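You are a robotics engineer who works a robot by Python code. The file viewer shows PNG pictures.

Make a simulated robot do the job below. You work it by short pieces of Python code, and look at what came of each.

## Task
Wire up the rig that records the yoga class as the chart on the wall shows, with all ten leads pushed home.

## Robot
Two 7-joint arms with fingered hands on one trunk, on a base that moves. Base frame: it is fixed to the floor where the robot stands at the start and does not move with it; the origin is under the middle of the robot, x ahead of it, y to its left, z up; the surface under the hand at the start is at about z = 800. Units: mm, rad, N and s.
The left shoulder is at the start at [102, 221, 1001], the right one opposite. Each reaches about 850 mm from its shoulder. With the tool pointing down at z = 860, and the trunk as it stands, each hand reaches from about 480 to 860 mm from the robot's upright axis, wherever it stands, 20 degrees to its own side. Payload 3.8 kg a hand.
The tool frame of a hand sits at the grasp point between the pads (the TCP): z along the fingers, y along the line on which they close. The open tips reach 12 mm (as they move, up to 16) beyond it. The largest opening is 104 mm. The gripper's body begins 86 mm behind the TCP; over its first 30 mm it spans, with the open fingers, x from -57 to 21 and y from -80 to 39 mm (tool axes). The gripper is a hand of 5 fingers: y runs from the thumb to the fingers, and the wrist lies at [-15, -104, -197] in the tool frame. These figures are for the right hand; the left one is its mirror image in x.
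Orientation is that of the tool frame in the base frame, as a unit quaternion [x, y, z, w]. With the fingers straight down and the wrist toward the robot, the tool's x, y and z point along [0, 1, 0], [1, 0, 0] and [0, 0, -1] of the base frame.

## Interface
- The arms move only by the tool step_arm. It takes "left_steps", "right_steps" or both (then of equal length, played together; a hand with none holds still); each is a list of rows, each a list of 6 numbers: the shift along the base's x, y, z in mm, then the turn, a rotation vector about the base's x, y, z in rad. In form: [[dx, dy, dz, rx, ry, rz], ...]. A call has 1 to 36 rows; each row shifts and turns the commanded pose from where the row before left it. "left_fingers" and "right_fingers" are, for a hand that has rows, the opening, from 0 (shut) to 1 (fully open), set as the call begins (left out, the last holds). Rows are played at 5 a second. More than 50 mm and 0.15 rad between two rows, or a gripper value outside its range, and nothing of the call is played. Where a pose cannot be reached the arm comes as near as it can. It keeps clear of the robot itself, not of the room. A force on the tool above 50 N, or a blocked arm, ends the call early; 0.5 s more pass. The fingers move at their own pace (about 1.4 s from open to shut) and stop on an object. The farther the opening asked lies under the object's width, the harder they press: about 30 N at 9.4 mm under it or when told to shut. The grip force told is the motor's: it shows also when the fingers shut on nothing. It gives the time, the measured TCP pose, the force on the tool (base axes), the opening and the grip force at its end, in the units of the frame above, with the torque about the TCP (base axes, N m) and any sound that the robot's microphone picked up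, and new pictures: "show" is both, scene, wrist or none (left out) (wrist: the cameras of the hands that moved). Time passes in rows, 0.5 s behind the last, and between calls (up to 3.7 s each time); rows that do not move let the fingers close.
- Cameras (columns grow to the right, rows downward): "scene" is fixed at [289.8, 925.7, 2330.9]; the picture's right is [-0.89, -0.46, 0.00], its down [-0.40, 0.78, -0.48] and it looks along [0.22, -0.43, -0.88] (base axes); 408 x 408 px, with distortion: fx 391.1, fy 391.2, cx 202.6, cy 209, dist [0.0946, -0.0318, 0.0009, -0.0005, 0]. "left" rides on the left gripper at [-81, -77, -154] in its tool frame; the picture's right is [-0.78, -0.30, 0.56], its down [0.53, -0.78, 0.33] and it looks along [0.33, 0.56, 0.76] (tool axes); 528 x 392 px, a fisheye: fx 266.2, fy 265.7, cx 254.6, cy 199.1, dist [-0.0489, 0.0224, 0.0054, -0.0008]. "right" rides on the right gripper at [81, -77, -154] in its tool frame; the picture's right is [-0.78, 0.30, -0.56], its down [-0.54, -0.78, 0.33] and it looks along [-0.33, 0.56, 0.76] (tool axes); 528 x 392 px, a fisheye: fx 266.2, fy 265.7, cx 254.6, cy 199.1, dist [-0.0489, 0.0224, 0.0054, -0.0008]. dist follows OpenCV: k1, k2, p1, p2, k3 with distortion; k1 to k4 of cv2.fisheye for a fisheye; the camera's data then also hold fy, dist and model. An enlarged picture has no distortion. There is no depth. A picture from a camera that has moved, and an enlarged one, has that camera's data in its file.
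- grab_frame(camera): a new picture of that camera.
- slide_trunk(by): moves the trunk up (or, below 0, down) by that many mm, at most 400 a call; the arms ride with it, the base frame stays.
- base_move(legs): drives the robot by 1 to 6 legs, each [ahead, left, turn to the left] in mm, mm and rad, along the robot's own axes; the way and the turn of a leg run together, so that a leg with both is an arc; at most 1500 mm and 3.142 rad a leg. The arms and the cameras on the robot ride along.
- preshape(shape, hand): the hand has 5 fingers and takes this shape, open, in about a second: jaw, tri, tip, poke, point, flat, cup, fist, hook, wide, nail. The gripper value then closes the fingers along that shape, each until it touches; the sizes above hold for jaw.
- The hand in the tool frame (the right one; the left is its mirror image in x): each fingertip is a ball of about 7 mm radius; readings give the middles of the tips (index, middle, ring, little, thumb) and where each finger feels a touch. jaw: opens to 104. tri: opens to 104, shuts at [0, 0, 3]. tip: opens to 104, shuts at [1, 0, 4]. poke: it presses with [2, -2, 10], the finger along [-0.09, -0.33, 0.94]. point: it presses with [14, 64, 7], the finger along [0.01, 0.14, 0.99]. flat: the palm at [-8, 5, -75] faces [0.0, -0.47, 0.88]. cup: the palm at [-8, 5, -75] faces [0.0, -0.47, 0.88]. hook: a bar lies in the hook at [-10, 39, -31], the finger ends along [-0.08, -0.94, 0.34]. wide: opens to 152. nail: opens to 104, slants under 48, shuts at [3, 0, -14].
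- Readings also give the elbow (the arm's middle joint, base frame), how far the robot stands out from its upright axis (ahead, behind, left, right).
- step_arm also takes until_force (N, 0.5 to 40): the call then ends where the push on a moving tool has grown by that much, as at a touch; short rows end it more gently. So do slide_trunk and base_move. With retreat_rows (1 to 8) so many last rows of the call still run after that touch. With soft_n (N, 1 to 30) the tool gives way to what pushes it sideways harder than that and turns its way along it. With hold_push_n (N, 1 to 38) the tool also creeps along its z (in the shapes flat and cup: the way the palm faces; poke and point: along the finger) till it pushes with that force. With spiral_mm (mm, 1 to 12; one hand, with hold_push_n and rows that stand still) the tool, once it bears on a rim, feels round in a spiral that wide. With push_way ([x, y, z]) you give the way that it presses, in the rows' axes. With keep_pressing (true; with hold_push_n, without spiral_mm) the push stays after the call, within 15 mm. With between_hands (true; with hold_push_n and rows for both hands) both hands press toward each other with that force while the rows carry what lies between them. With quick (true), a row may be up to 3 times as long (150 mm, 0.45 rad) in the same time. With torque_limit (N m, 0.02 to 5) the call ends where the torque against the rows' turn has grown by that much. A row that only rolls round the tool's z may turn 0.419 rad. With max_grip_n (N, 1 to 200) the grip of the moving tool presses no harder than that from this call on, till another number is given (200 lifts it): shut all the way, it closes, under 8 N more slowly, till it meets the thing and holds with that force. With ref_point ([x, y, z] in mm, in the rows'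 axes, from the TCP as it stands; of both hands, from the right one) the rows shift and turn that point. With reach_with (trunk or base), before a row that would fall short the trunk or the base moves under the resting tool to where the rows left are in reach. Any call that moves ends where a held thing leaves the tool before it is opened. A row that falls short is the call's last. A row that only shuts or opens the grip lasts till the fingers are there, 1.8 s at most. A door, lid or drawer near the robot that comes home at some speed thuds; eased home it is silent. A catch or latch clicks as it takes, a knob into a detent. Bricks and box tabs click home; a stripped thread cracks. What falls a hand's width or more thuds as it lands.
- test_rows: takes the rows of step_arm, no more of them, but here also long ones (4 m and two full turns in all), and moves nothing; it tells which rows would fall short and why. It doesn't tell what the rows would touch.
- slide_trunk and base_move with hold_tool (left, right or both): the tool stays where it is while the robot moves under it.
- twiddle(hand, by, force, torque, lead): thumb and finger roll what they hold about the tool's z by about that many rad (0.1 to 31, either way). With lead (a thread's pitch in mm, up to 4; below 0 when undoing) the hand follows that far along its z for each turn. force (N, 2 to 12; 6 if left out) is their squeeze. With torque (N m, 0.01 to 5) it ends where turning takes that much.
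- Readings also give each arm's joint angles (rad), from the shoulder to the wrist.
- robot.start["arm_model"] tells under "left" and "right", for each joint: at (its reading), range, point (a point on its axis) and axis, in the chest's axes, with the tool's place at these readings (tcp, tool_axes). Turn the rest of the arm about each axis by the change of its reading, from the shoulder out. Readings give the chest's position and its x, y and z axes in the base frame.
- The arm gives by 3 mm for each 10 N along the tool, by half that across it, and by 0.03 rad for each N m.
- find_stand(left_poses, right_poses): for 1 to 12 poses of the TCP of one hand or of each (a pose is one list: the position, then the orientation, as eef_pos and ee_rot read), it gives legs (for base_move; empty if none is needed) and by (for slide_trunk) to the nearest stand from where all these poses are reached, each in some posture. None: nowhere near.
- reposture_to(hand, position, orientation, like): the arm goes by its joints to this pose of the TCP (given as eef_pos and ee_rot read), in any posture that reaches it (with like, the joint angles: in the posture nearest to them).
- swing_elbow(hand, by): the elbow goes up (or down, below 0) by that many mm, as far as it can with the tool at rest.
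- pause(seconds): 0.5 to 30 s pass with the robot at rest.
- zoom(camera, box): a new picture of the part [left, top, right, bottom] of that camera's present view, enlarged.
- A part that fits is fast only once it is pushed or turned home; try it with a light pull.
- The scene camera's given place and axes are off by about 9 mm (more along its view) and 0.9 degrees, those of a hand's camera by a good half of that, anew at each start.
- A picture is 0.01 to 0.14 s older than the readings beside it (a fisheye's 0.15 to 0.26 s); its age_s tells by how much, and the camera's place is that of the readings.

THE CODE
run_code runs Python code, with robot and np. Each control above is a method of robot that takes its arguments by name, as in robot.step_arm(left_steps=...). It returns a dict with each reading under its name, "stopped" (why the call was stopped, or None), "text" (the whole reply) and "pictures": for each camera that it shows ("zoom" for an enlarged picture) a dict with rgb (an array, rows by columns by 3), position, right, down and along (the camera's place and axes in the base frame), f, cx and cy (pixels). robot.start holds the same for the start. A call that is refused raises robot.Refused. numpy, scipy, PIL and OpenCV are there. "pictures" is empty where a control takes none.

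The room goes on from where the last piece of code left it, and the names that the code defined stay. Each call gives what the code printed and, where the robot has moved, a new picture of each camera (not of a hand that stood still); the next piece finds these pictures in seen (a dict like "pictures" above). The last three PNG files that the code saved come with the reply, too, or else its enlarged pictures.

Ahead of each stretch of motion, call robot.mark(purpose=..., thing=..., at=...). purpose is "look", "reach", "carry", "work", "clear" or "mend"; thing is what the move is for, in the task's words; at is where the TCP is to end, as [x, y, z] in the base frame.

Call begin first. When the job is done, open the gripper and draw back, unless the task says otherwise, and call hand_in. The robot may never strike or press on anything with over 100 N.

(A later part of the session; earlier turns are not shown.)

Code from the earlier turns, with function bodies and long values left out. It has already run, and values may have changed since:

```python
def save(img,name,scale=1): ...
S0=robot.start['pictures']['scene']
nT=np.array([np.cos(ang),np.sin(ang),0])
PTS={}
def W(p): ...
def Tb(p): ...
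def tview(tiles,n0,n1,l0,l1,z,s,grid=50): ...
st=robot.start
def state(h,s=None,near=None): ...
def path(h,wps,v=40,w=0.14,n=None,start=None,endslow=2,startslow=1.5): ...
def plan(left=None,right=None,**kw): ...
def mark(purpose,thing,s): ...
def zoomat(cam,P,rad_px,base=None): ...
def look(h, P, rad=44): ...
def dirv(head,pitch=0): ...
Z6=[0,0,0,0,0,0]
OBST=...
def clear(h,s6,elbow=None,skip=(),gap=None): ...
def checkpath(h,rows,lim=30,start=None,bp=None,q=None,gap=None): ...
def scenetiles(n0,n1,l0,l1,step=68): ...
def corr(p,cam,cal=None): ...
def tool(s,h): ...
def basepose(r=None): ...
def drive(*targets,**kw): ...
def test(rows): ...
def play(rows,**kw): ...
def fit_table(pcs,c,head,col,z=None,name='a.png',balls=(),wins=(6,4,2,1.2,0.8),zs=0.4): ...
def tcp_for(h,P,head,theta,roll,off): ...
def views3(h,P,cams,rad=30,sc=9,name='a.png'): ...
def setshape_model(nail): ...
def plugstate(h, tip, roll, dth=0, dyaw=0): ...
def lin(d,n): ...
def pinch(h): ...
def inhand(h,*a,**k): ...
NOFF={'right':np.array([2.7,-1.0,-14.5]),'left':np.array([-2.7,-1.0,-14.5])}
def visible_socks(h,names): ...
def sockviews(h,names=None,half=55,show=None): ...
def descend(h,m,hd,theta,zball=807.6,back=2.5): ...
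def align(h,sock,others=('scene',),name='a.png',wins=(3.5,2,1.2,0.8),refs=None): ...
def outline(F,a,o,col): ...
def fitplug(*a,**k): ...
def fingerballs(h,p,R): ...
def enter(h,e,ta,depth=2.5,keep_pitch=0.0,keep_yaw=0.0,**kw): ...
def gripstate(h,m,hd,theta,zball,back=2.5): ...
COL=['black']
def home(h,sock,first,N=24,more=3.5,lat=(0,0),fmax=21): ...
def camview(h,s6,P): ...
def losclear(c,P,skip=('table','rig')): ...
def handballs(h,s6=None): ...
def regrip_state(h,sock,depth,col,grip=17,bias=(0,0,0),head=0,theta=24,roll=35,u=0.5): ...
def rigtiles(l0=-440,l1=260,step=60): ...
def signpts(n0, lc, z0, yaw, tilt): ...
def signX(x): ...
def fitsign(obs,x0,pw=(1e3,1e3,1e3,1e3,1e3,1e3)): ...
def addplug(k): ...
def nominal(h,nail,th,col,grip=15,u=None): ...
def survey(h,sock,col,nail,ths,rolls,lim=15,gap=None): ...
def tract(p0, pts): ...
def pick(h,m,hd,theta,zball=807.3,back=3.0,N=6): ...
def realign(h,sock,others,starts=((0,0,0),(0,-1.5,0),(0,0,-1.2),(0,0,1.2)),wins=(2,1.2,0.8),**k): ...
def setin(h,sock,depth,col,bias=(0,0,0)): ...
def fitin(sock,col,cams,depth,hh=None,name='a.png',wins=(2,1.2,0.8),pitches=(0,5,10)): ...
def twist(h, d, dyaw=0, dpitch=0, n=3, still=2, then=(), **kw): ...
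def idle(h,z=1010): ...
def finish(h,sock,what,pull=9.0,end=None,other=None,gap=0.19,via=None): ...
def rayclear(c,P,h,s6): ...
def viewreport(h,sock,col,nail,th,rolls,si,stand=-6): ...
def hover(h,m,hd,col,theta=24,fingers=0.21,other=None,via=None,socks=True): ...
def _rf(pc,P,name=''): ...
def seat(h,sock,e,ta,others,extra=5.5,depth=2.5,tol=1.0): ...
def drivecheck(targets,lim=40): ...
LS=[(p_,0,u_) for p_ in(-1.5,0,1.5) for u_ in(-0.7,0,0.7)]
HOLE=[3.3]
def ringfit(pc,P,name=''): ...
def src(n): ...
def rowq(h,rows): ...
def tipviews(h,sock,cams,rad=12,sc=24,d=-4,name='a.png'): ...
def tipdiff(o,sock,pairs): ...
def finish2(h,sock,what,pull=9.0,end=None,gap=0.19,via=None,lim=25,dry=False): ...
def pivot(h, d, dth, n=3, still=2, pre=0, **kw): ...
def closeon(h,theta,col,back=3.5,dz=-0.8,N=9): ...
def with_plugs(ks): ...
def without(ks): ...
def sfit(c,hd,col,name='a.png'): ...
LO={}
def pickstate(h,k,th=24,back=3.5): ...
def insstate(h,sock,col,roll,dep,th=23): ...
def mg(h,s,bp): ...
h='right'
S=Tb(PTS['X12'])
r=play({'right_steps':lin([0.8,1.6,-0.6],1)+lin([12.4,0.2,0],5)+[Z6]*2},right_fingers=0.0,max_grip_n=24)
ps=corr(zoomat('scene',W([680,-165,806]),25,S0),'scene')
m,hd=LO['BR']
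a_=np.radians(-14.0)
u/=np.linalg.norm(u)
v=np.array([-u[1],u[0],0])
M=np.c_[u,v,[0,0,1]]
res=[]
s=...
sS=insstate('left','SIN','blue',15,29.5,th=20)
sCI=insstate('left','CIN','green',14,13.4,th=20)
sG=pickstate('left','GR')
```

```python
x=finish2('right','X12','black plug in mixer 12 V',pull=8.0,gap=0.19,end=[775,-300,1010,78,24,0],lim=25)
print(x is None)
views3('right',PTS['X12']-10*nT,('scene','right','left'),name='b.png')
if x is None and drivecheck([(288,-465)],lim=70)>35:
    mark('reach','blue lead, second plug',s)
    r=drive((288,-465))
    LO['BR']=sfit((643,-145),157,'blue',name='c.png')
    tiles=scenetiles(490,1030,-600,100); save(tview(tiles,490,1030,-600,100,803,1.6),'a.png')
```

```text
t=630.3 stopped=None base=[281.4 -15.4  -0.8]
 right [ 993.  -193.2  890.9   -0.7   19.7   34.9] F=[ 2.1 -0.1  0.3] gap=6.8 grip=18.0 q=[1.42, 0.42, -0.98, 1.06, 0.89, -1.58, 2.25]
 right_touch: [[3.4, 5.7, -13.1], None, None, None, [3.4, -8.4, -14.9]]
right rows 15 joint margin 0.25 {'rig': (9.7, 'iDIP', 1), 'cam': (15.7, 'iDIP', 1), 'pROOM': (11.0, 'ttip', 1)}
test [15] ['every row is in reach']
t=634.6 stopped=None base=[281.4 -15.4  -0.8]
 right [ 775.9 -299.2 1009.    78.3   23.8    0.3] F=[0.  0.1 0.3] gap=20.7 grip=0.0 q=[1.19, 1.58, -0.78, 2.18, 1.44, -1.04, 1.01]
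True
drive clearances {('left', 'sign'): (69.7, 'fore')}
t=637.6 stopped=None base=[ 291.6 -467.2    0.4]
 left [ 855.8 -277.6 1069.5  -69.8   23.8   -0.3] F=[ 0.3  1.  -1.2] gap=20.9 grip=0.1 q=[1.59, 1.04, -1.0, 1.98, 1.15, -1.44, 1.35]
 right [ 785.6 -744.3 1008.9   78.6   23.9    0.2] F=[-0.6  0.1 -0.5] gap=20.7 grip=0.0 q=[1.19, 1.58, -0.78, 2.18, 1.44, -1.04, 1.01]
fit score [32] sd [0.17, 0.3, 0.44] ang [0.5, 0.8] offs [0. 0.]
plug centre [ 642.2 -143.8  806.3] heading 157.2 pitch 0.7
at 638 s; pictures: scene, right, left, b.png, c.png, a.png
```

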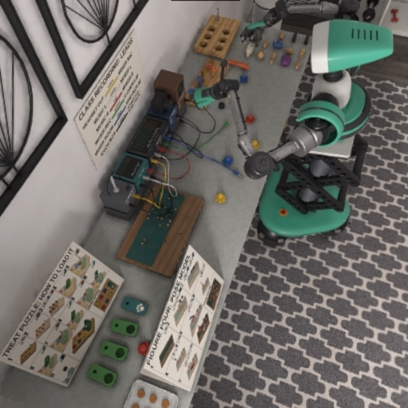

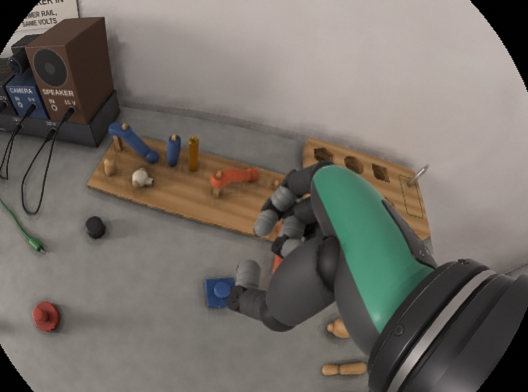

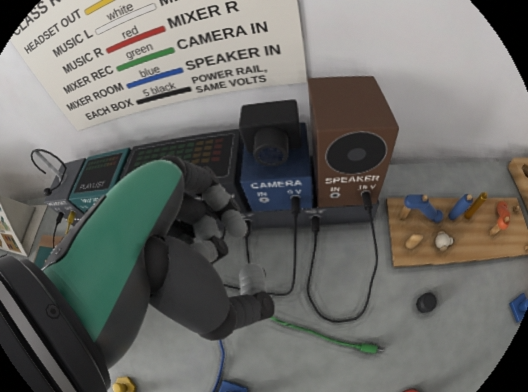

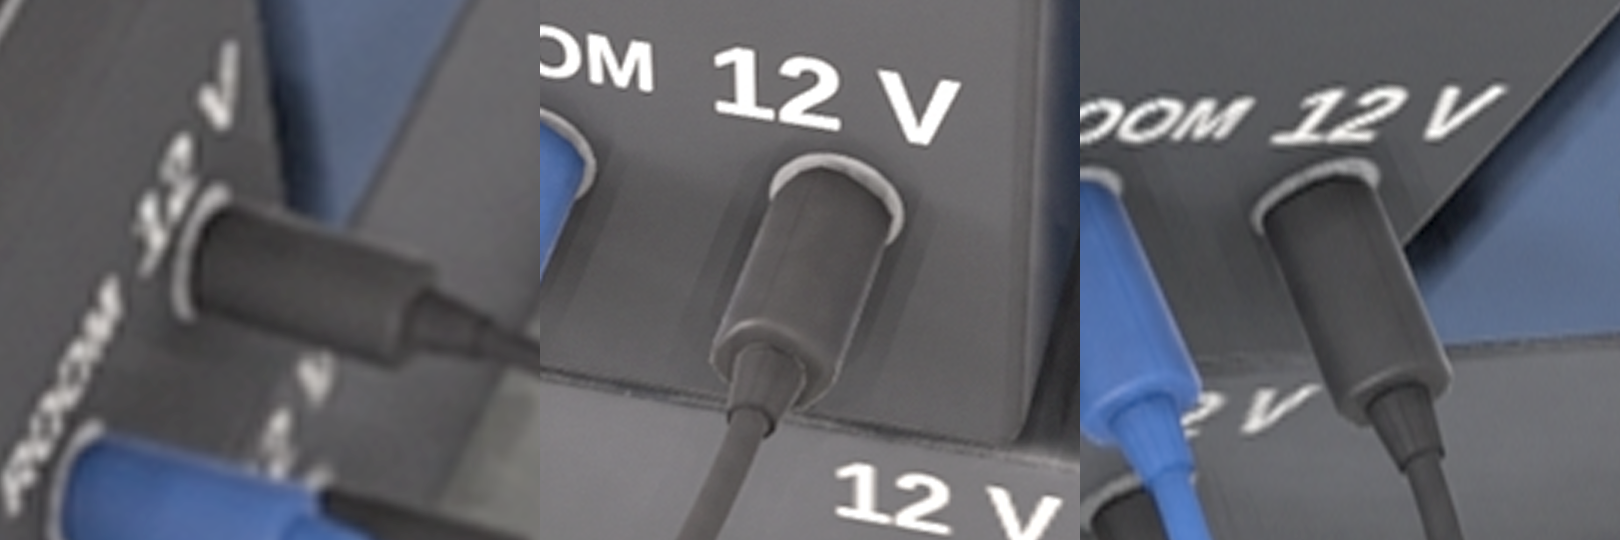

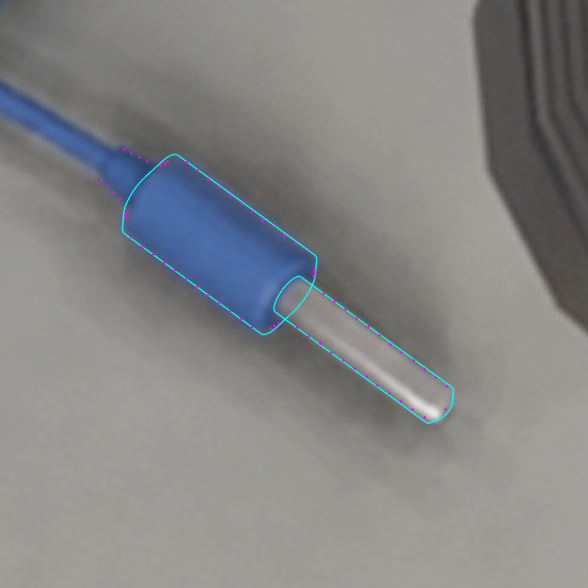

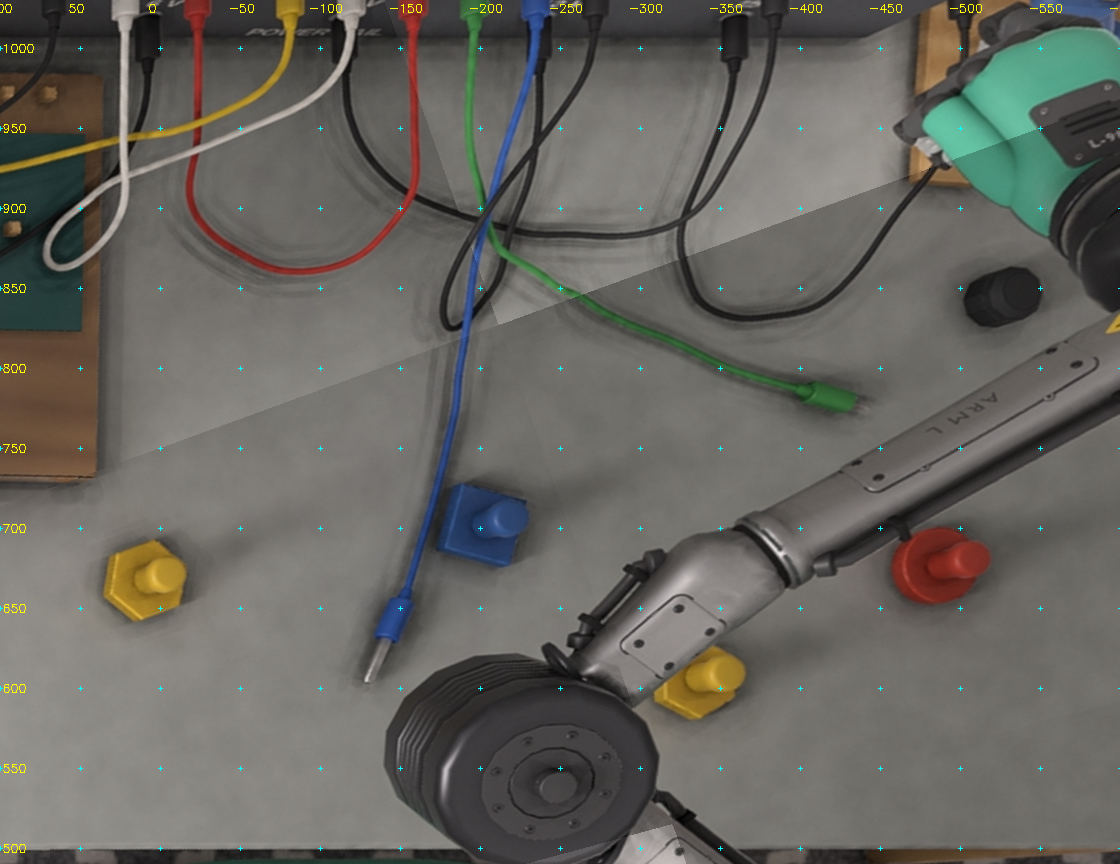

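```python
h='left'; setshape_model(True); m,hd=LO['BR']; hd-=360
def offstate(m,hdp,hd_,off,th,back,z):
    side=np.array([-np.sin(np.radians(hd_)),np.cos(np.radians(hd_)),0]); g=np.array(m)-Tb(dirv(hdp))*back-side*off
    return tcp_for('left',[g[0],g[1],z],hd_,th,0,NOFF['left'])
for hd_ in (-200,-192,-185):
  for off in (6,9,12):
    for th in (2,8):
        s=offstate(m,hd,hd_,off,th,3.5,808); c=clear(h,s,gap=2*(15.5+off)-14); print(hd_,off,th,c['kB1'],c['kB1h'],c['table'],mg(h,s,basepose()))
```

```text
-200 6 2 (10.6, 'rPIP') (3.1, 'lPIP') (1.0, 'tip') 0.63
-200 6 8 (7.0, 'rPIP') (1.9, 'lPIP') (1.0, 'tip') 0.63
-200 9 2 (10.4, 'rPIP') (5.7, 'lPIP') (1.0, 'tip') 0.64
-200 9 8 (6.8, 'rPIP') (4.7, 'lPIP') (1.0, 'tip') 0.63
-200 12 2 (10.2, 'rPIP') (8.5, 'lPIP') (1.0, 'tip') 0.65
-200 12 8 (6.6, 'rPIP') (7.7, 'lPIP') (1.0, 'tip') 0.62
-192 6 2 (8.6, 'rPIP') (9.4, 'lPIP') (1.0, 'tip') 0.6
-192 6 8 (4.9, 'rPIP') (9.2, 'lPIP') (1.0, 'tip') 0.66
-192 9 2 (8.7, 'rPIP') (12.4, 'lPIP') (1.0, 'tip') 0.61
-192 9 8 (5.0, 'rPIP') (12.2, 'lPIP') (1.0, 'tip') 0.67
-192 12 2 (8.9, 'rPIP') (15.4, 'lPIP') (1.0, 'tip') 0.62
-192 12 8 (5.3, 'rPIP') (15.2, 'rPIP') (1.0, 'tip') 0.68
-185 6 2 (7.4, 'rPIP') (13.6, 'rPIP') (1.0, 'tip') 0.56
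-185 6 8 (3.7, 'rPIP') (12.4, 'rPIP') (1.0, 'tip') 0.63
-185 9 2 (8.0, 'rPIP') (15.6, 'rPIP') (1.0, 'tip') 0.57
-185 9 8 (4.4, 'rPIP') (14.5, 'rPIP') (1.0, 'tip') 0.64
-185 12 2 (9.0, 'rPIP') (17.8, 'rPIP') (1.0, 'tip') 0.58
-185 12 8 (5.7, 'rPIP') (16.7, 'rPIP') (1.0, 'tip') 0.65
at 638 s; pictures: none, as the robot has not moved
```

```python
s=offstate(m,hd,-190,9,4,3.5,842)
rows=plan(left=[[760,-195,1010,-115,18,0],s+[18,-3,65,22,3,0],s]); checkpath(h,rows['left_steps'],gap=35,lim=25)
if test(rows):
    r=play(rows,left_fingers=0.33)
    pc=look(h,W(m),60); p,R=tool(st,h); COL[0]='blue'
    m2,hd2=fit_table([corr(pc,h)],m[:2],hd,'blue',balls=fingerballs(h,p,R))
```

```text
left rows 17 joint margin 0.48 {'kB1h': (18.4, 'rPIP', 17)}
test [17] ['every row is in reach']
t=641.5 stopped=None base=[ 291.7 -467.1    0.4]
 left [ 648.5 -138.9  830.2 -190.1    4.     0. ] F=[0.3 0.3 0.1] gap=34.6 grip=0.1 q=[1.04, 1.56, -1.11, 1.92, 2.14, -1.32, -1.52]
fit score [42] sd [0.14, 0.19, 0.45] ang [0.3, 0.8] offs [0. 0.]
plug centre [ 644.  -143.5  806.3] heading -204.2 pitch 0.8
at 641 s; pictures: scene, right, left, a.png
```

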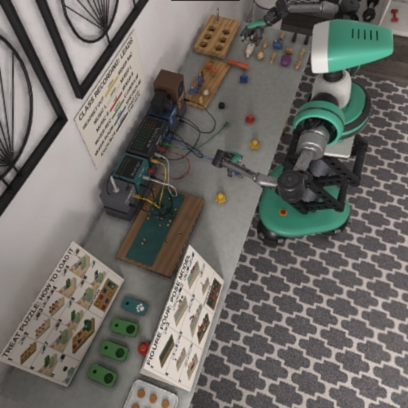

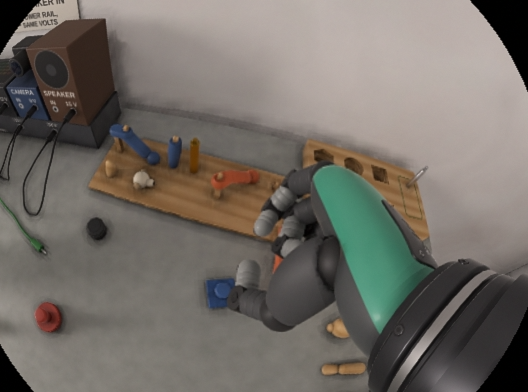

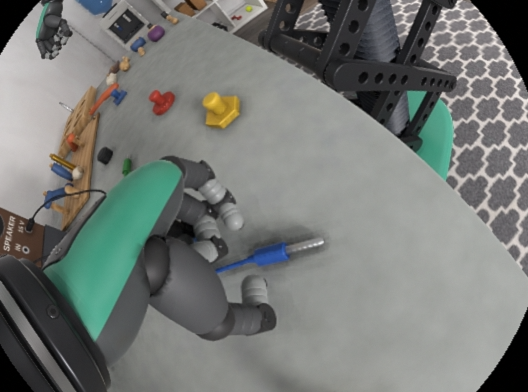

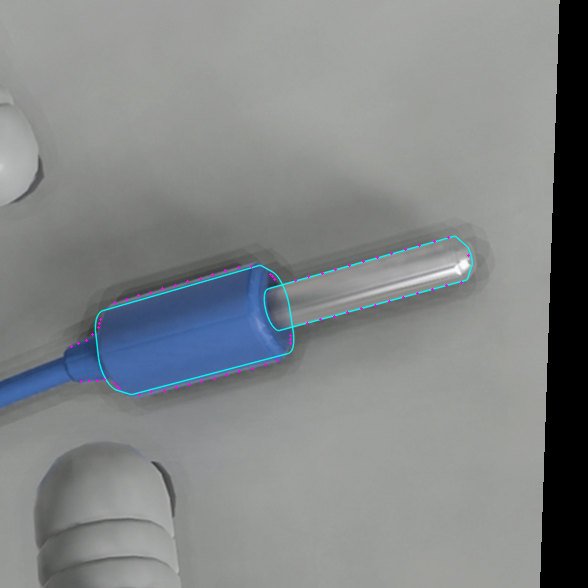

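```python
sD=offstate(m2,hd2,-190,9,4,3.5,808.3)
mark('reach','blue lead, second plug',sD+[0,30,0,0,0,0])
r=play({'left_steps':path(h,[sD+[0,0,22,0,0,0],sD+[0,0,4,0,0,0]],v=18,startslow=1,endslow=1)+lin([0,0,-4],2)+[Z6]})
P0=pinch(h); print(P0,r.get('left_touch'))
if r['left_force'][2]<6:
    dz=0 if r['left_force'][2]>0.8 else -0.7
    w1=tcp_for(h,P0+[1,17,dz],-188,5,0,NOFF[h]); w2=tcp_for(h,P0+[1,31,dz],-183,24,0,NOFF[h])
    rows=path(h,[w1,w2],v=10,w=0.1)+[Z6]*2; checkpath(h,rows,gap=20,lim=20)
    r=play({'left_steps':rows},left_fingers=0.15); print(pinch(h))
    pc=look(h,W(pinch(h)+[-10,0,0]),60); p,R=tool(st,h)
    m3,hd3=fit_table([corr(pc,h)],pinch(h)[:2]+[-3.5,0],-185,'blue',balls=fingerballs(h,p,R))
```

```text
t=642.8 stopped=None base=[ 291.7 -467.1    0.4]
 left [ 649.6 -138.1  793.3 -190.     4.1   -0.1] F=[0.1 0.5 0.1] gap=34.6 grip=0.0 q=[0.99, 1.52, -1.15, 1.87, 2.11, -1.26, -1.57]
[ 648.8 -137.7  808.3] None
left rows 9 joint margin 0.41 {'table': (0.7, 'tip', 2), 'kB1': (6.7, 'rPIP', 1), 'kB1h': (15.4, 'rPIP', 1)}
t=644.7 stopped=None base=[ 291.7 -467.1    0.4]
 left [ 646.5 -107.4  794.2 -182.9   23.7    0.1] F=[ 0.2 -0.   1. ] gap=15.0 grip=0.0 q=[1.08, 1.35, -1.21, 1.58, 2.13, -1.56, -1.37]
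 left_touch: [[1.7, 17.9, -7.8], None, None, None, [2.3, -18.0, -7.3]]
[ 649.  -108.1  808. ]
fit score [33] sd [0.12, 0.19, 0.41] ang [0.5, 1.1] offs [-0. -0.]
plug centre [ 646.1 -107.4  806.8] heading -200.9 pitch 0.6
at 645 s; pictures: scene, left, a.png
```

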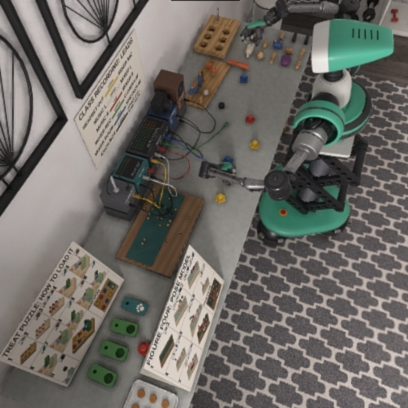

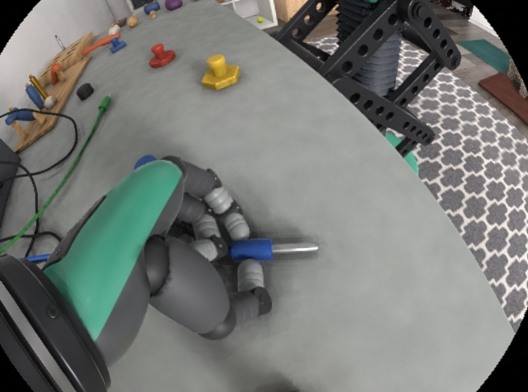

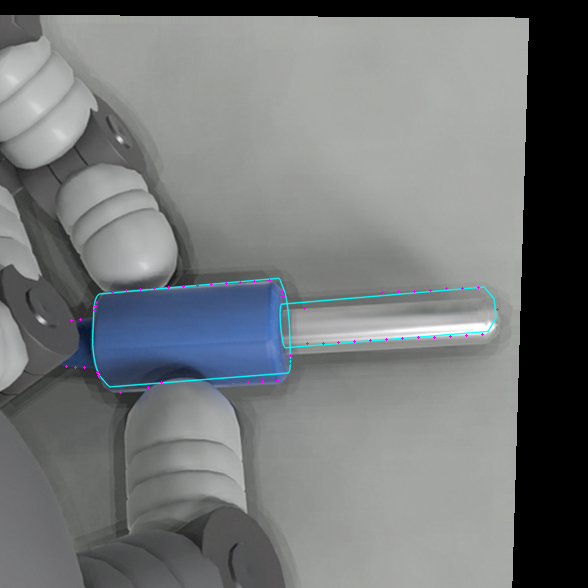

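```python
P0=pinch(h); w=tcp_for(h,P0+[0.8,-0.2,-0.4],-199,24,0,NOFF[h]); 
print({k:v for k,v in clear(h,w,gap=15).items() if v[0]<25})
r=twist(h,[0.6,0,-0.3],dyaw=-16,n=3,still=1)
closeon(h,24,'blue',back=3.5,dz=-0.4)
_=inhand(h,'blue',('scene',))
```

```text
{'table': (0.7, 'tip'), 'kB1': (17.6, 'rPIP')}
t=645.7 stopped=None base=[ 291.7 -467.1    0.4]
 left [ 648.8 -105.   794.4 -199.    23.6   -0.1] F=[-0.8 -0.5  2.2] gap=15.4 grip=0.0 q=[1.12, 1.25, -1.21, 1.55, 2.02, -1.73, -1.51]
 left_touch: [[1.7, 17.8, -7.5], None, None, None, [1.8, -18.6, -7.0]]
t=646.8 stopped=None base=[ 291.7 -467.1    0.4]
 left [ 648.8 -105.   794.1 -198.9   23.7   -0. ] F=[-0.2  0.2  0.9] gap=9.1 grip=3.7 q=[1.12, 1.25, -1.21, 1.55, 2.02, -1.73, -1.51]
 left_touch: [[-1.6, 7.0, -13.0], None, None, None, [-2.1, -6.9, -13.3]]
tips [-2.4, 11.4, -14.0] [-1.3, -12.7, -16.7] pinch [ 653.3 -105.9  808.9]
fit score [48, 44, 43, 43] sd [0.14, 0.22, 0.49] ang [0.9, 1.8] offs [ 0.  0.  0. -0.]
t 646.8 front in tool [-20.2  -3.   -8.6] theta 18.4 yaw -5.8 grip from front 19.7 axis off pinch [ 0.2 -0.4  0.6] tip [609.7 -86.1 812.5] axis [-0.904, 0.419, 0.09]
at 647 s; pictures: scene, left, a.png
```

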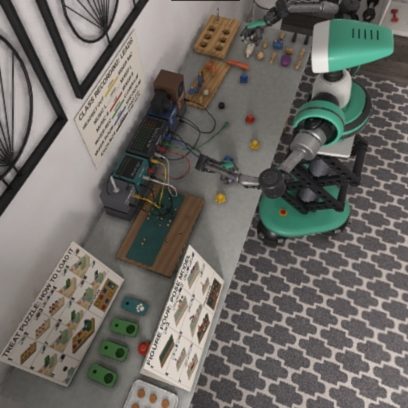

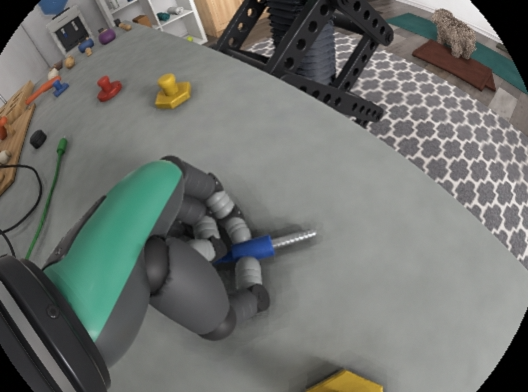

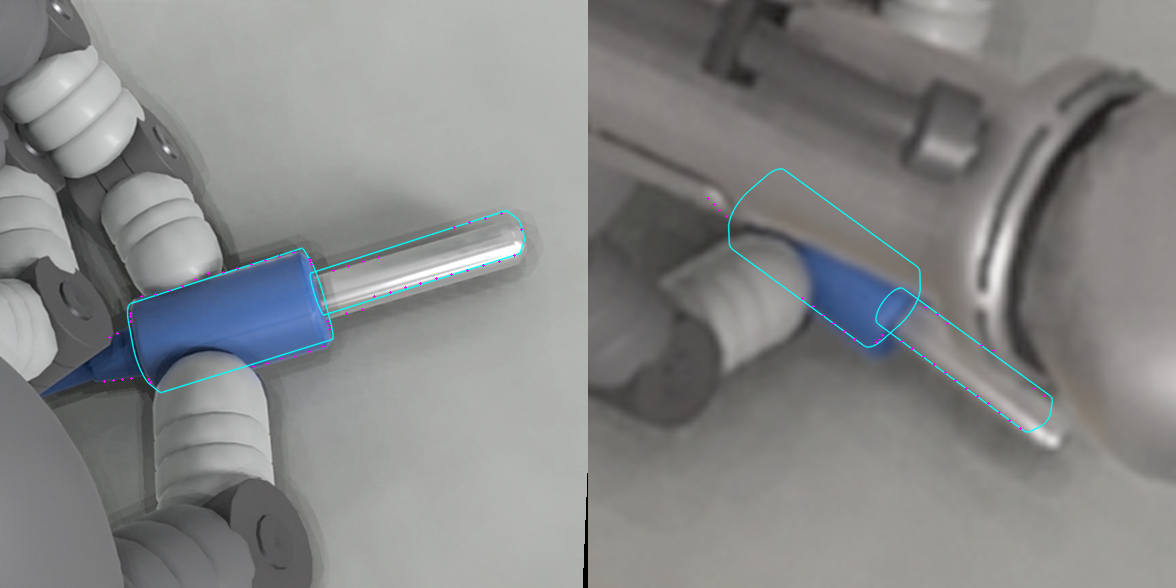

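```python
S=Tb(PTS['SIN']); HOLE[0]=3.3; setshape_model(True)
s1=plugstate(h,S+[-13,0,0],14); print(s1)
s0=state(h,near=-190)
wps=[s0+[0,0,28,0,0,0],[670,-112,890,-192,24,0],[725,-160,935,-160,23,0],[785,-245,958,-110,22,3],[848,-322,960,-55,21,8],[905,-360,925,-8,21,13],s1]
rows=plan(left=wps,v=36); rows['left_steps']+=[Z6]*2
checkpath(h,rows['left_steps'],lim=25)
if len(rows['left_steps'])<=36 and test(rows):
    mark('carry','blue lead to speaker IN',s1)
    r=play(rows)
    e,ta=align(h,'SIN',('scene','right'))
    tiles=scenetiles(640,1000,-600,-50); save(tview(tiles,640,1000,-600,-50,803,1.6),'b.png')
```

```text
[ 949.8 -365.9  886.7    6.    17.    14. ]
left rows 32 joint margin 0.11 {'table': (13.3, 'tip', 1), 'speaker': (23.8, 'cam', 30), 'kB1': (22.7, 'rPIP', 1), 'pS15': (15.4, 'tIP', 30)}
test [32] ['every row is in reach']
t=653.6 stopped=None base=[ 291.7 -467.1    0.4]
 left [ 950.  -367.1  886.1    5.9   17.4   14. ] F=[ 0.5 -0.  -0.2] gap=7.2 grip=3.8 q=[1.55, 0.23, -1.31, 1.11, 0.83, -1.85, 2.56]
 left_touch: [[-2.8, 5.2, -12.8], None, None, None, [-2.9, -6.9, -14.8]]
fit score [67, 67, 66, 66] sd [0.11, 0.1, 0.19] ang [0.2, 0.3] offs [-0.  -0.   0.   0.1  0.1  0. ]
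rings [('left', 0.75, [0.0, 0.4, 0.1]), ('scene', 0.91, [-1.8, -0.5, -0.3]), ('right', 0.94, [0.0, -0.2, -0.3])]
tip - socket [-11.6  -0.6  -4.5] yaw 1.8 pitch -0.1 | theta in hand 18.5 grip from front 18.8 off pinch [0.9 0.1 2.8] | by readings [-12.3  -0.2  -3.7]
at 654 s; pictures: scene, left, a.png, b.png
```

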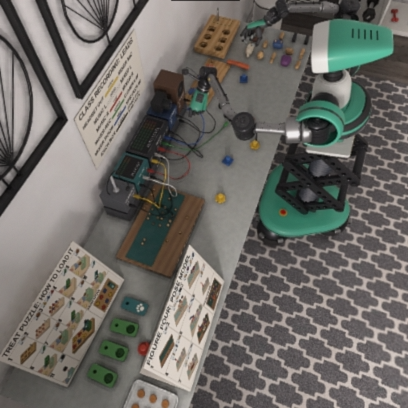

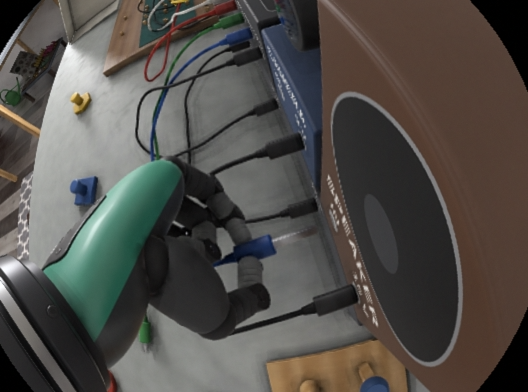

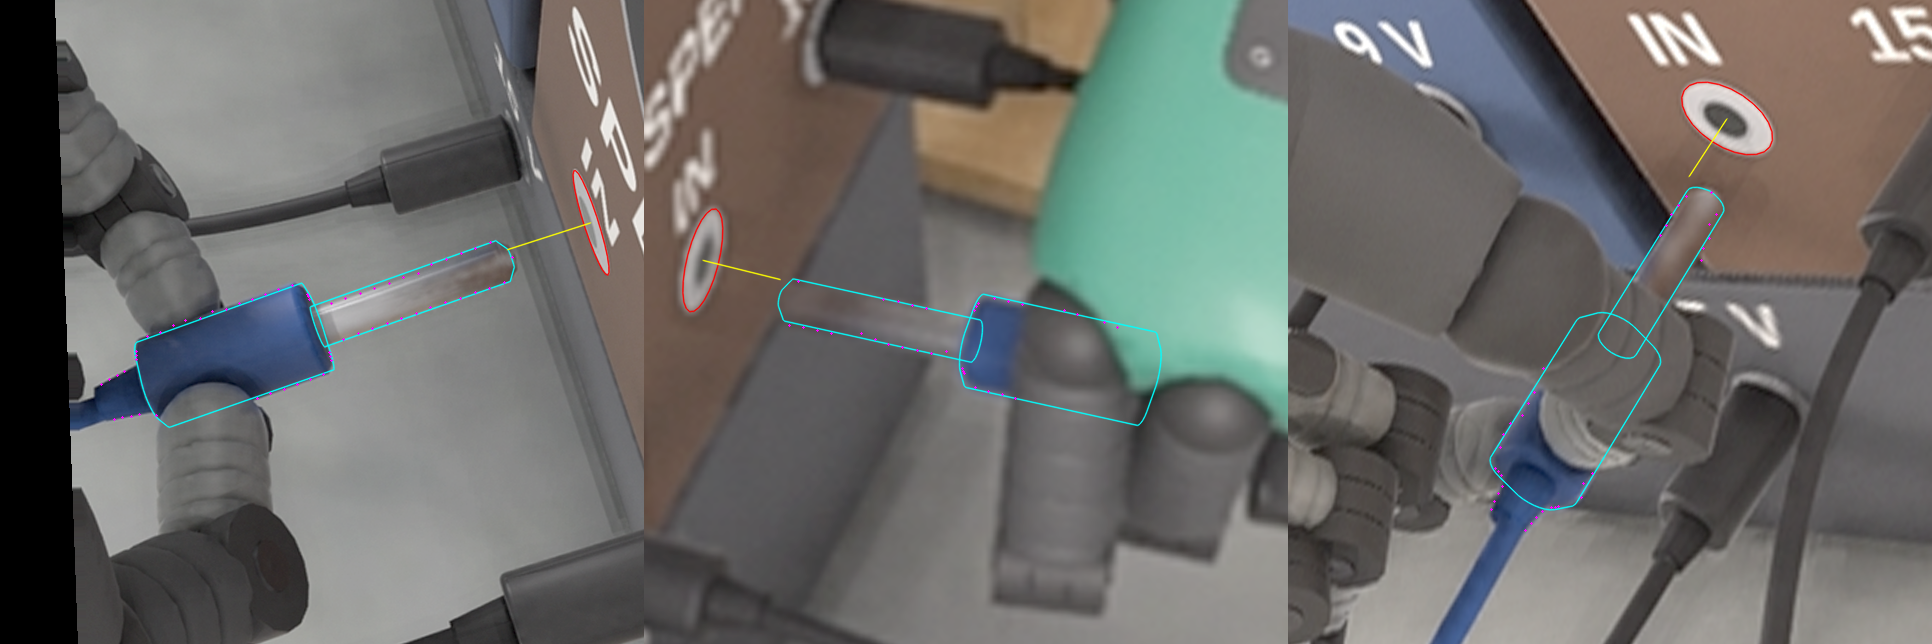

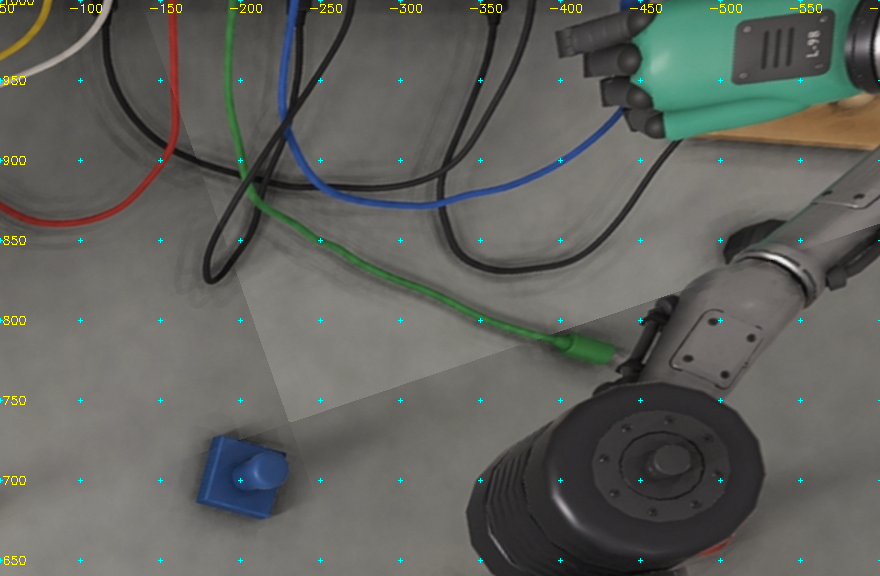

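```python
for ro in (12,14,17):
    s2=plugstate(h,S+[29.5,0,0],ro,dth=1); print(ro,s2.round(1),{k:v for k,v in clear(h,s2).items() if v[0]<25},mg(h,s2,basepose()))
mark('work','blue plug into speaker IN',s1+[42,0,4,0,0,0])
r=enter(h,e*[1,0.9,0.9],ta,-2.5,keep_pitch=0.8,keep_yaw=0.6)
e,ta=realign(h,'SIN',('scene','right'),starts=LS)
```

```text
12 [ 991.9 -365.2  888.9    4.1   18.6   12. ] {'rig': (9.0, 'tIP'), 'speaker': (9.0, 'tIP'), 'cam': (24.2, 'iDIP'), 'pS15': (2.0, 'tIP'), 'pC9': (7.8, 'iPIP')} 0.46
14 [ 991.9 -365.7  888.9    4.1   18.5   14. ] {'rig': (9.0, 'tIP'), 'speaker': (9.0, 'tIP'), 'cam': (24.2, 'iDIP'), 'pS15': (3.2, 'tIP'), 'pC9': (6.1, 'iPIP')} 0.46
17 [ 991.9 -366.3  889.1    4.2   18.2   17. ] {'rig': (9.0, 'tIP'), 'speaker': (9.0, 'tIP'), 'cam': (24.2, 'iDIP'), 'pS15': (4.9, 'tIP'), 'pC9': (3.5, 'iPIP')} 0.46
t=654.9 stopped=None base=[ 291.7 -467.1    0.4]
 left [ 958.3 -366.1  889.6    4.4   18.2   14.3] F=[ 0.4 -0.4  0.1] gap=7.7 grip=3.9 q=[1.56, 0.22, -1.3, 1.09, 0.82, -1.82, 2.53]
 left_touch: [[-2.8, 5.8, -13.3], None, None, None, [-2.6, -6.8, -14.6]]
fit score [58, 58, 58, 58] sd [0.11, 0.1, 0.2] ang [0.2, 0.3] offs [-0.  -0.  -0.1  0.1  0.2  0. ]
rings [('left', 0.65, [-0.7, 1.1, 0.1]), ('scene', 0.89, [-1.8, -0.5, -0.3]), ('right', 0.88, [-0.1, 0.1, 0.1])]
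tip - socket [-3.  -1.6  1.5] yaw -0.7 pitch 1.8 | theta in hand 17.8 grip from front 18.6 off pinch [ 0.9 -0.1  2.9] | by readings [-4.  -1.2  1.7]
at 655 s; pictures: scene, left, a.png
```

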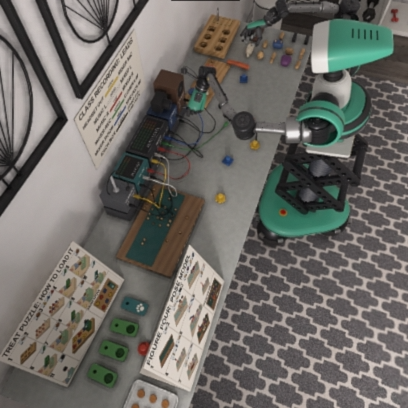

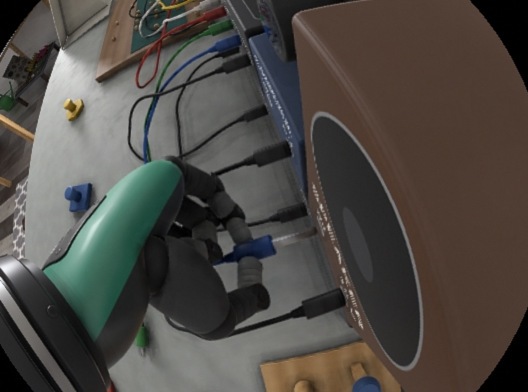

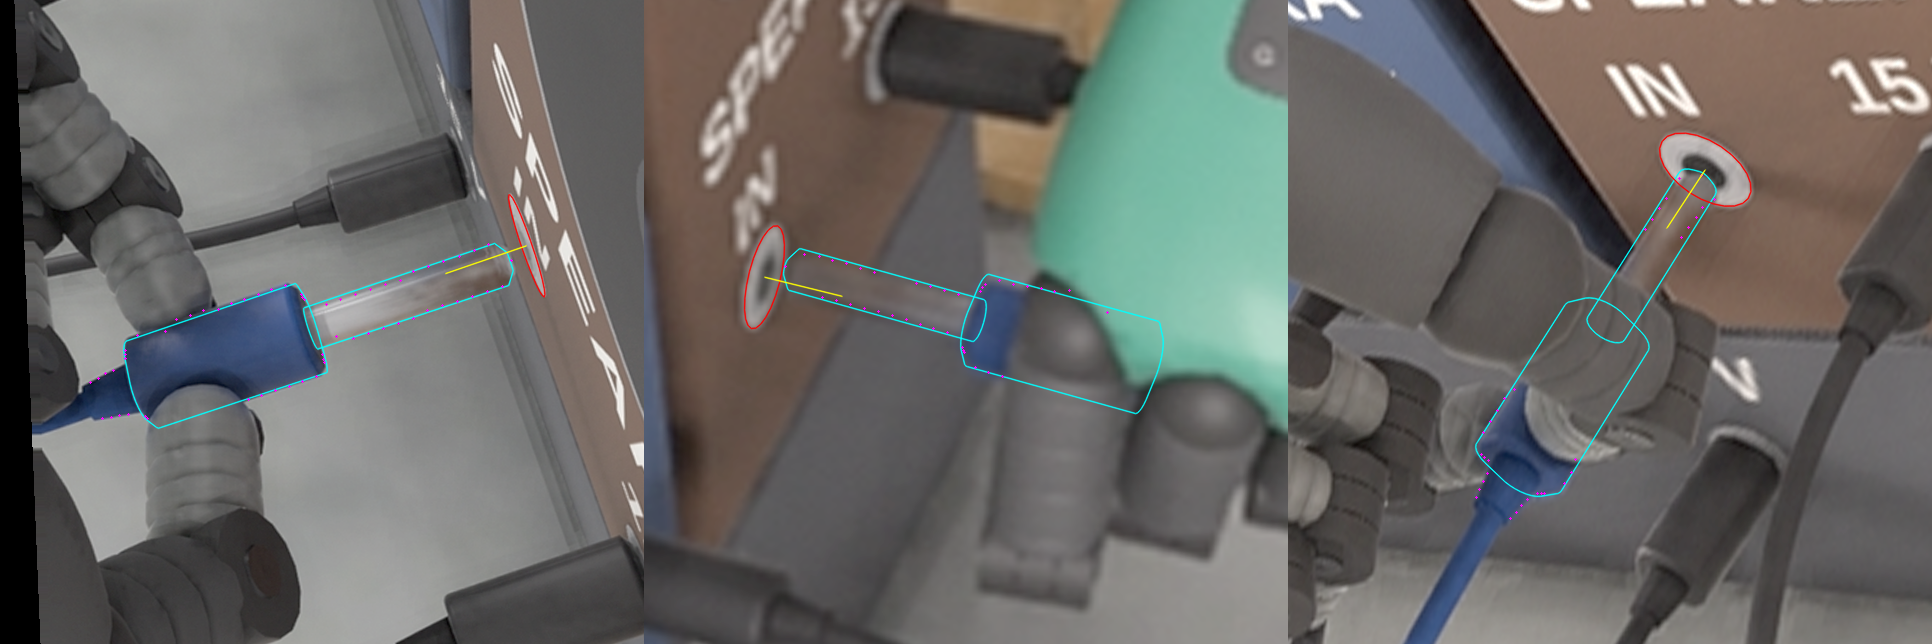

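```python
r=enter(h,e*[1,0.85,0.85],ta,-1.2,keep_pitch=0.8,keep_yaw=0.0)
e,ta=realign(h,'SIN',('scene','right'),starts=LS)
```

```text
t=656.2 stopped=None base=[ 291.7 -467.1    0.4]
 left [ 960.9 -365.3  888.2    5.5   17.4   14.2] F=[ 0.3 -0.1 -0.4] gap=7.7 grip=4.2 q=[1.56, 0.21, -1.3, 1.05, 0.83, -1.82, 2.52]
 left_touch: [[-2.9, 5.3, -12.7], None, None, None, [-3.7, -6.8, -14.0]]
fit score [56, 56, 56, 55] sd [0.21, 0.22, 0.22] ang [0.2, 0.3] offs [ 0.3 -0.2  0.   0.   0.   0.1]
rings [('left', 0.61, [-0.7, 1.1, 0.1]), ('scene', 0.83, [-1.8, -0.5, -0.3]), ('right', 0.81, [-0.1, 0.1, 0.1])]
tip - socket [-1.2 -0.8 -0.6] yaw 0.3 pitch 0.3 | theta in hand 18.4 grip from front 17.8 off pinch [1.2 0.1 3.6] | by readings [-2.   0.4 -1.8]
at 656 s; pictures: scene, a.png
```

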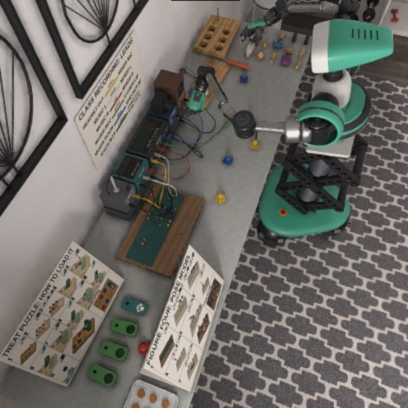

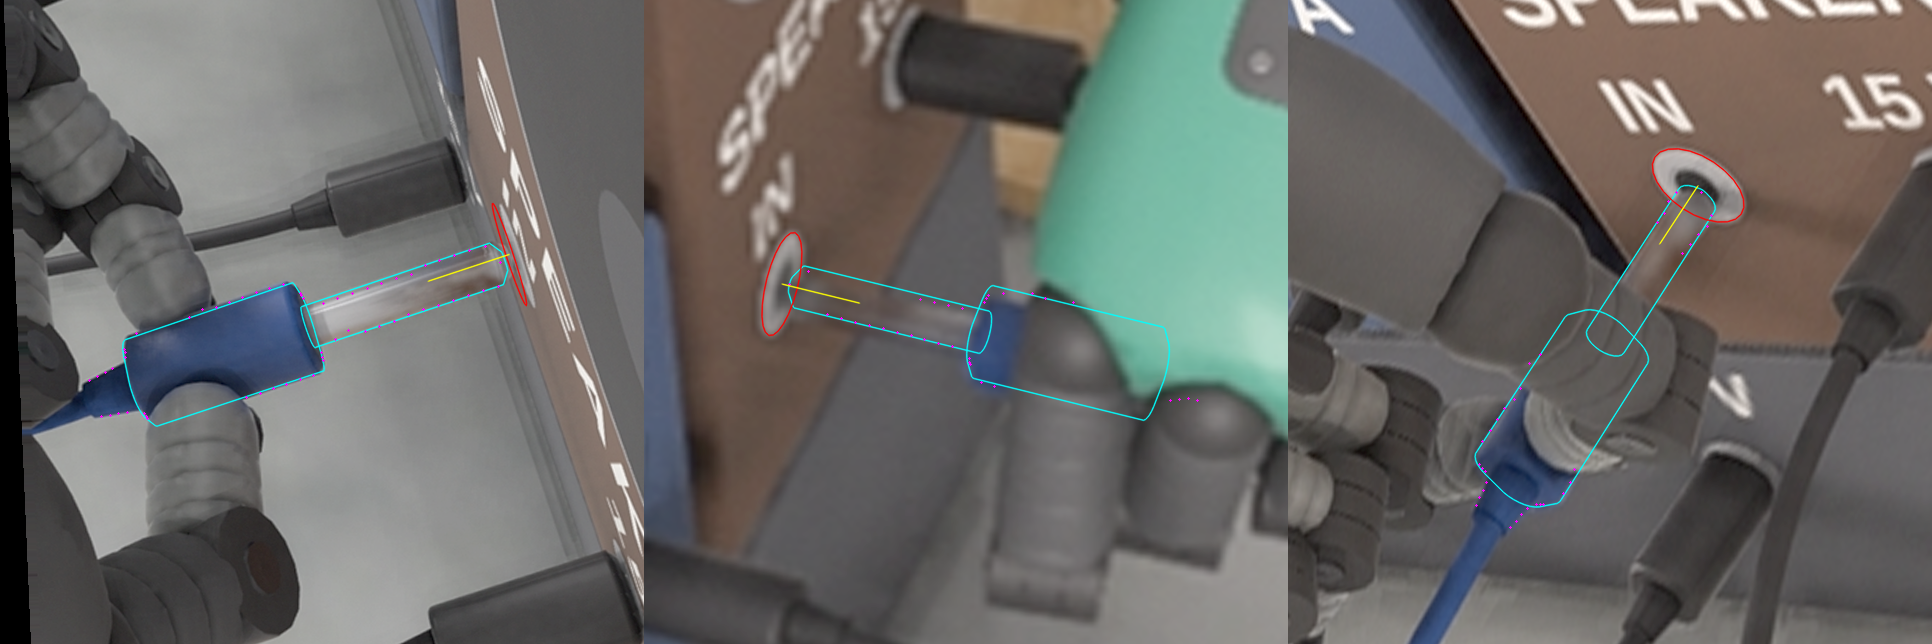

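```python
r=play({'left_steps':lin([0.2,0.7,0.6],1)+lin([9.5,0,0],4)+[Z6]*2})
e,ta=realign(h,'SIN',('scene','right'),starts=LS)
```

```text
t=658.0 stopped=None base=[ 291.7 -467.1    0.4]
 left [ 969.5 -365.1  889.2    5.5   17.4   14.2] F=[-0.1  0.  -0.2] gap=8.3 grip=3.8 q=[1.57, 0.18, -1.3, 0.98, 0.82, -1.8, 2.49]
 left_touch: [[-3.0, 5.5, -13.6], None, None, None, [-3.1, -7.4, -13.8]]
fit score [55, 55, 55, 54] sd [0.21, 0.21, 0.21] ang [0.2, 0.4] offs [ 0.1 -0.1 -0.1  0.   0.   0.1]
rings [('left', 0.61, [-0.7, 1.1, 0.1]), ('scene', 0.82, [-1.7, -0.4, -0.4]), ('right', 0.79, [0.0, -0.1, -0.1])]
tip - socket [ 7.7 -0.1  0.6] yaw 0.8 pitch -0.8 | theta in hand 19.2 grip from front 18.9 off pinch [0.3 0.2 1. ] | by readings [7.5 0.9 0.9]
at 658 s; pictures: scene, left, a.png
```

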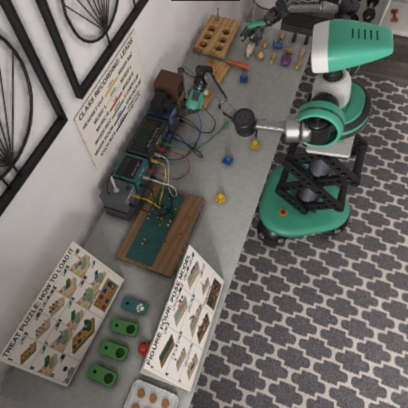

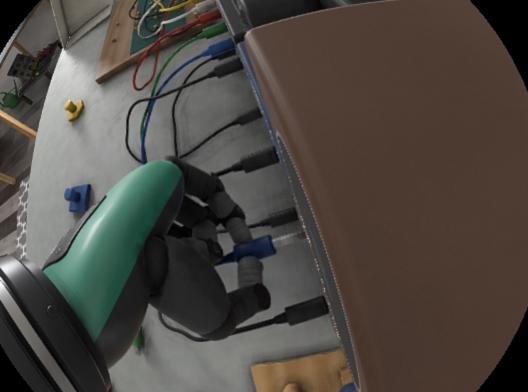

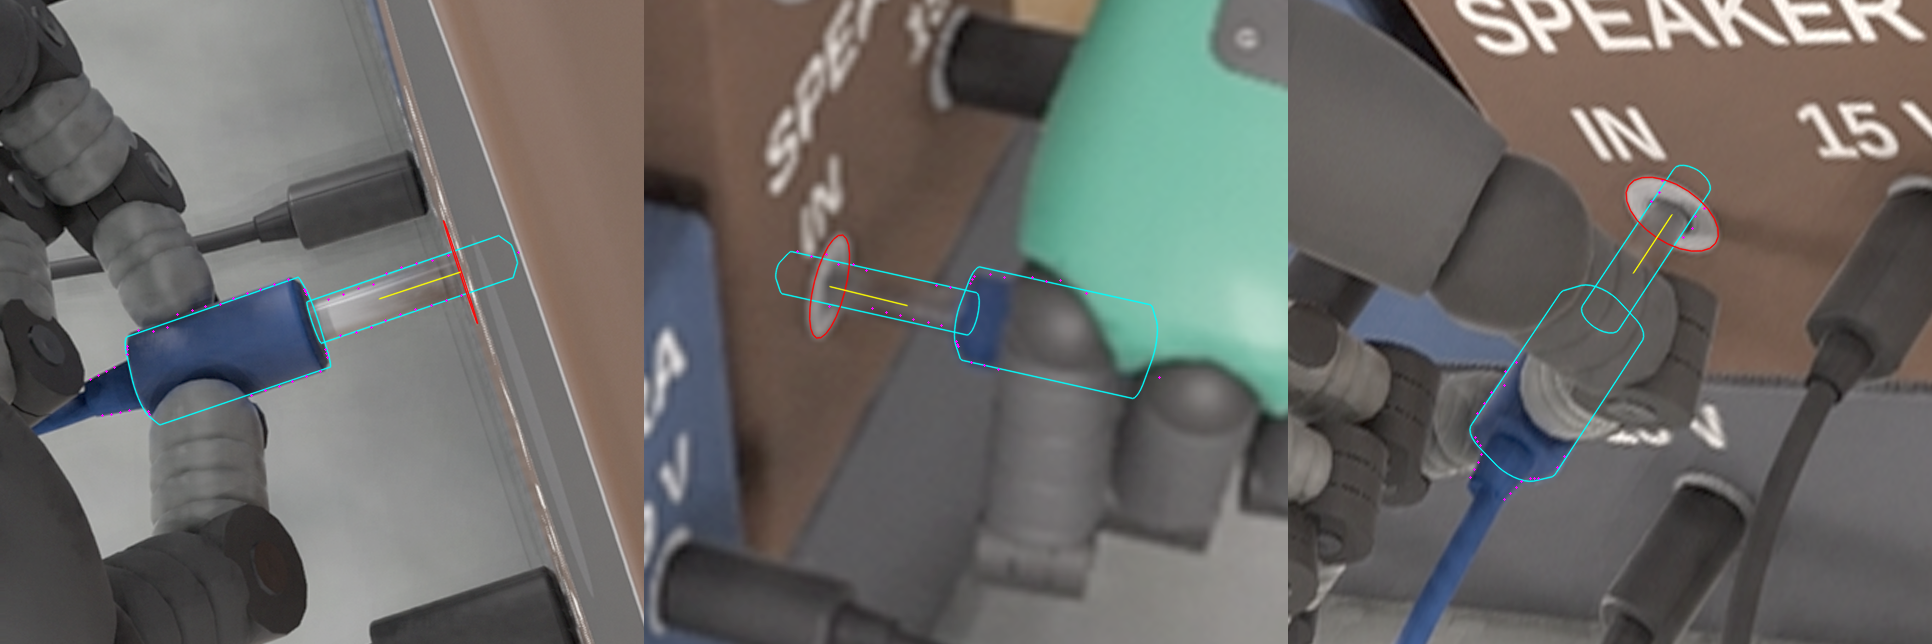

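```python
r=play({'left_steps':lin([5,0.4,-0.6],2)+lin([21.6,0,0],8)+[Z6]*2},left_fingers=0.0,max_grip_n=24)
print('pinch-S',pinch(h)-S,r.get('heard'))
views3(h,PTS['SIN']-10*nT,('left','scene','right'))
```

```text
t=660.5 stopped=None base=[ 291.6 -467.1    0.4]
 left [ 992.6 -366.2  889.8    5.4   17.3   14.3] F=[-12.8  -1.9  -0.8] gap=7.0 grip=24.4 q=[1.61, 0.07, -1.3, 0.75, 0.81, -1.72, 2.4]
 left_touch: [[-1.8, 5.9, -11.0], None, None, None, [-5.3, -6.6, -10.7]]
 heard: snap
pinch-S [-18.3  -0.    3.7] snap
at 661 s; pictures: scene, left, a.png
```

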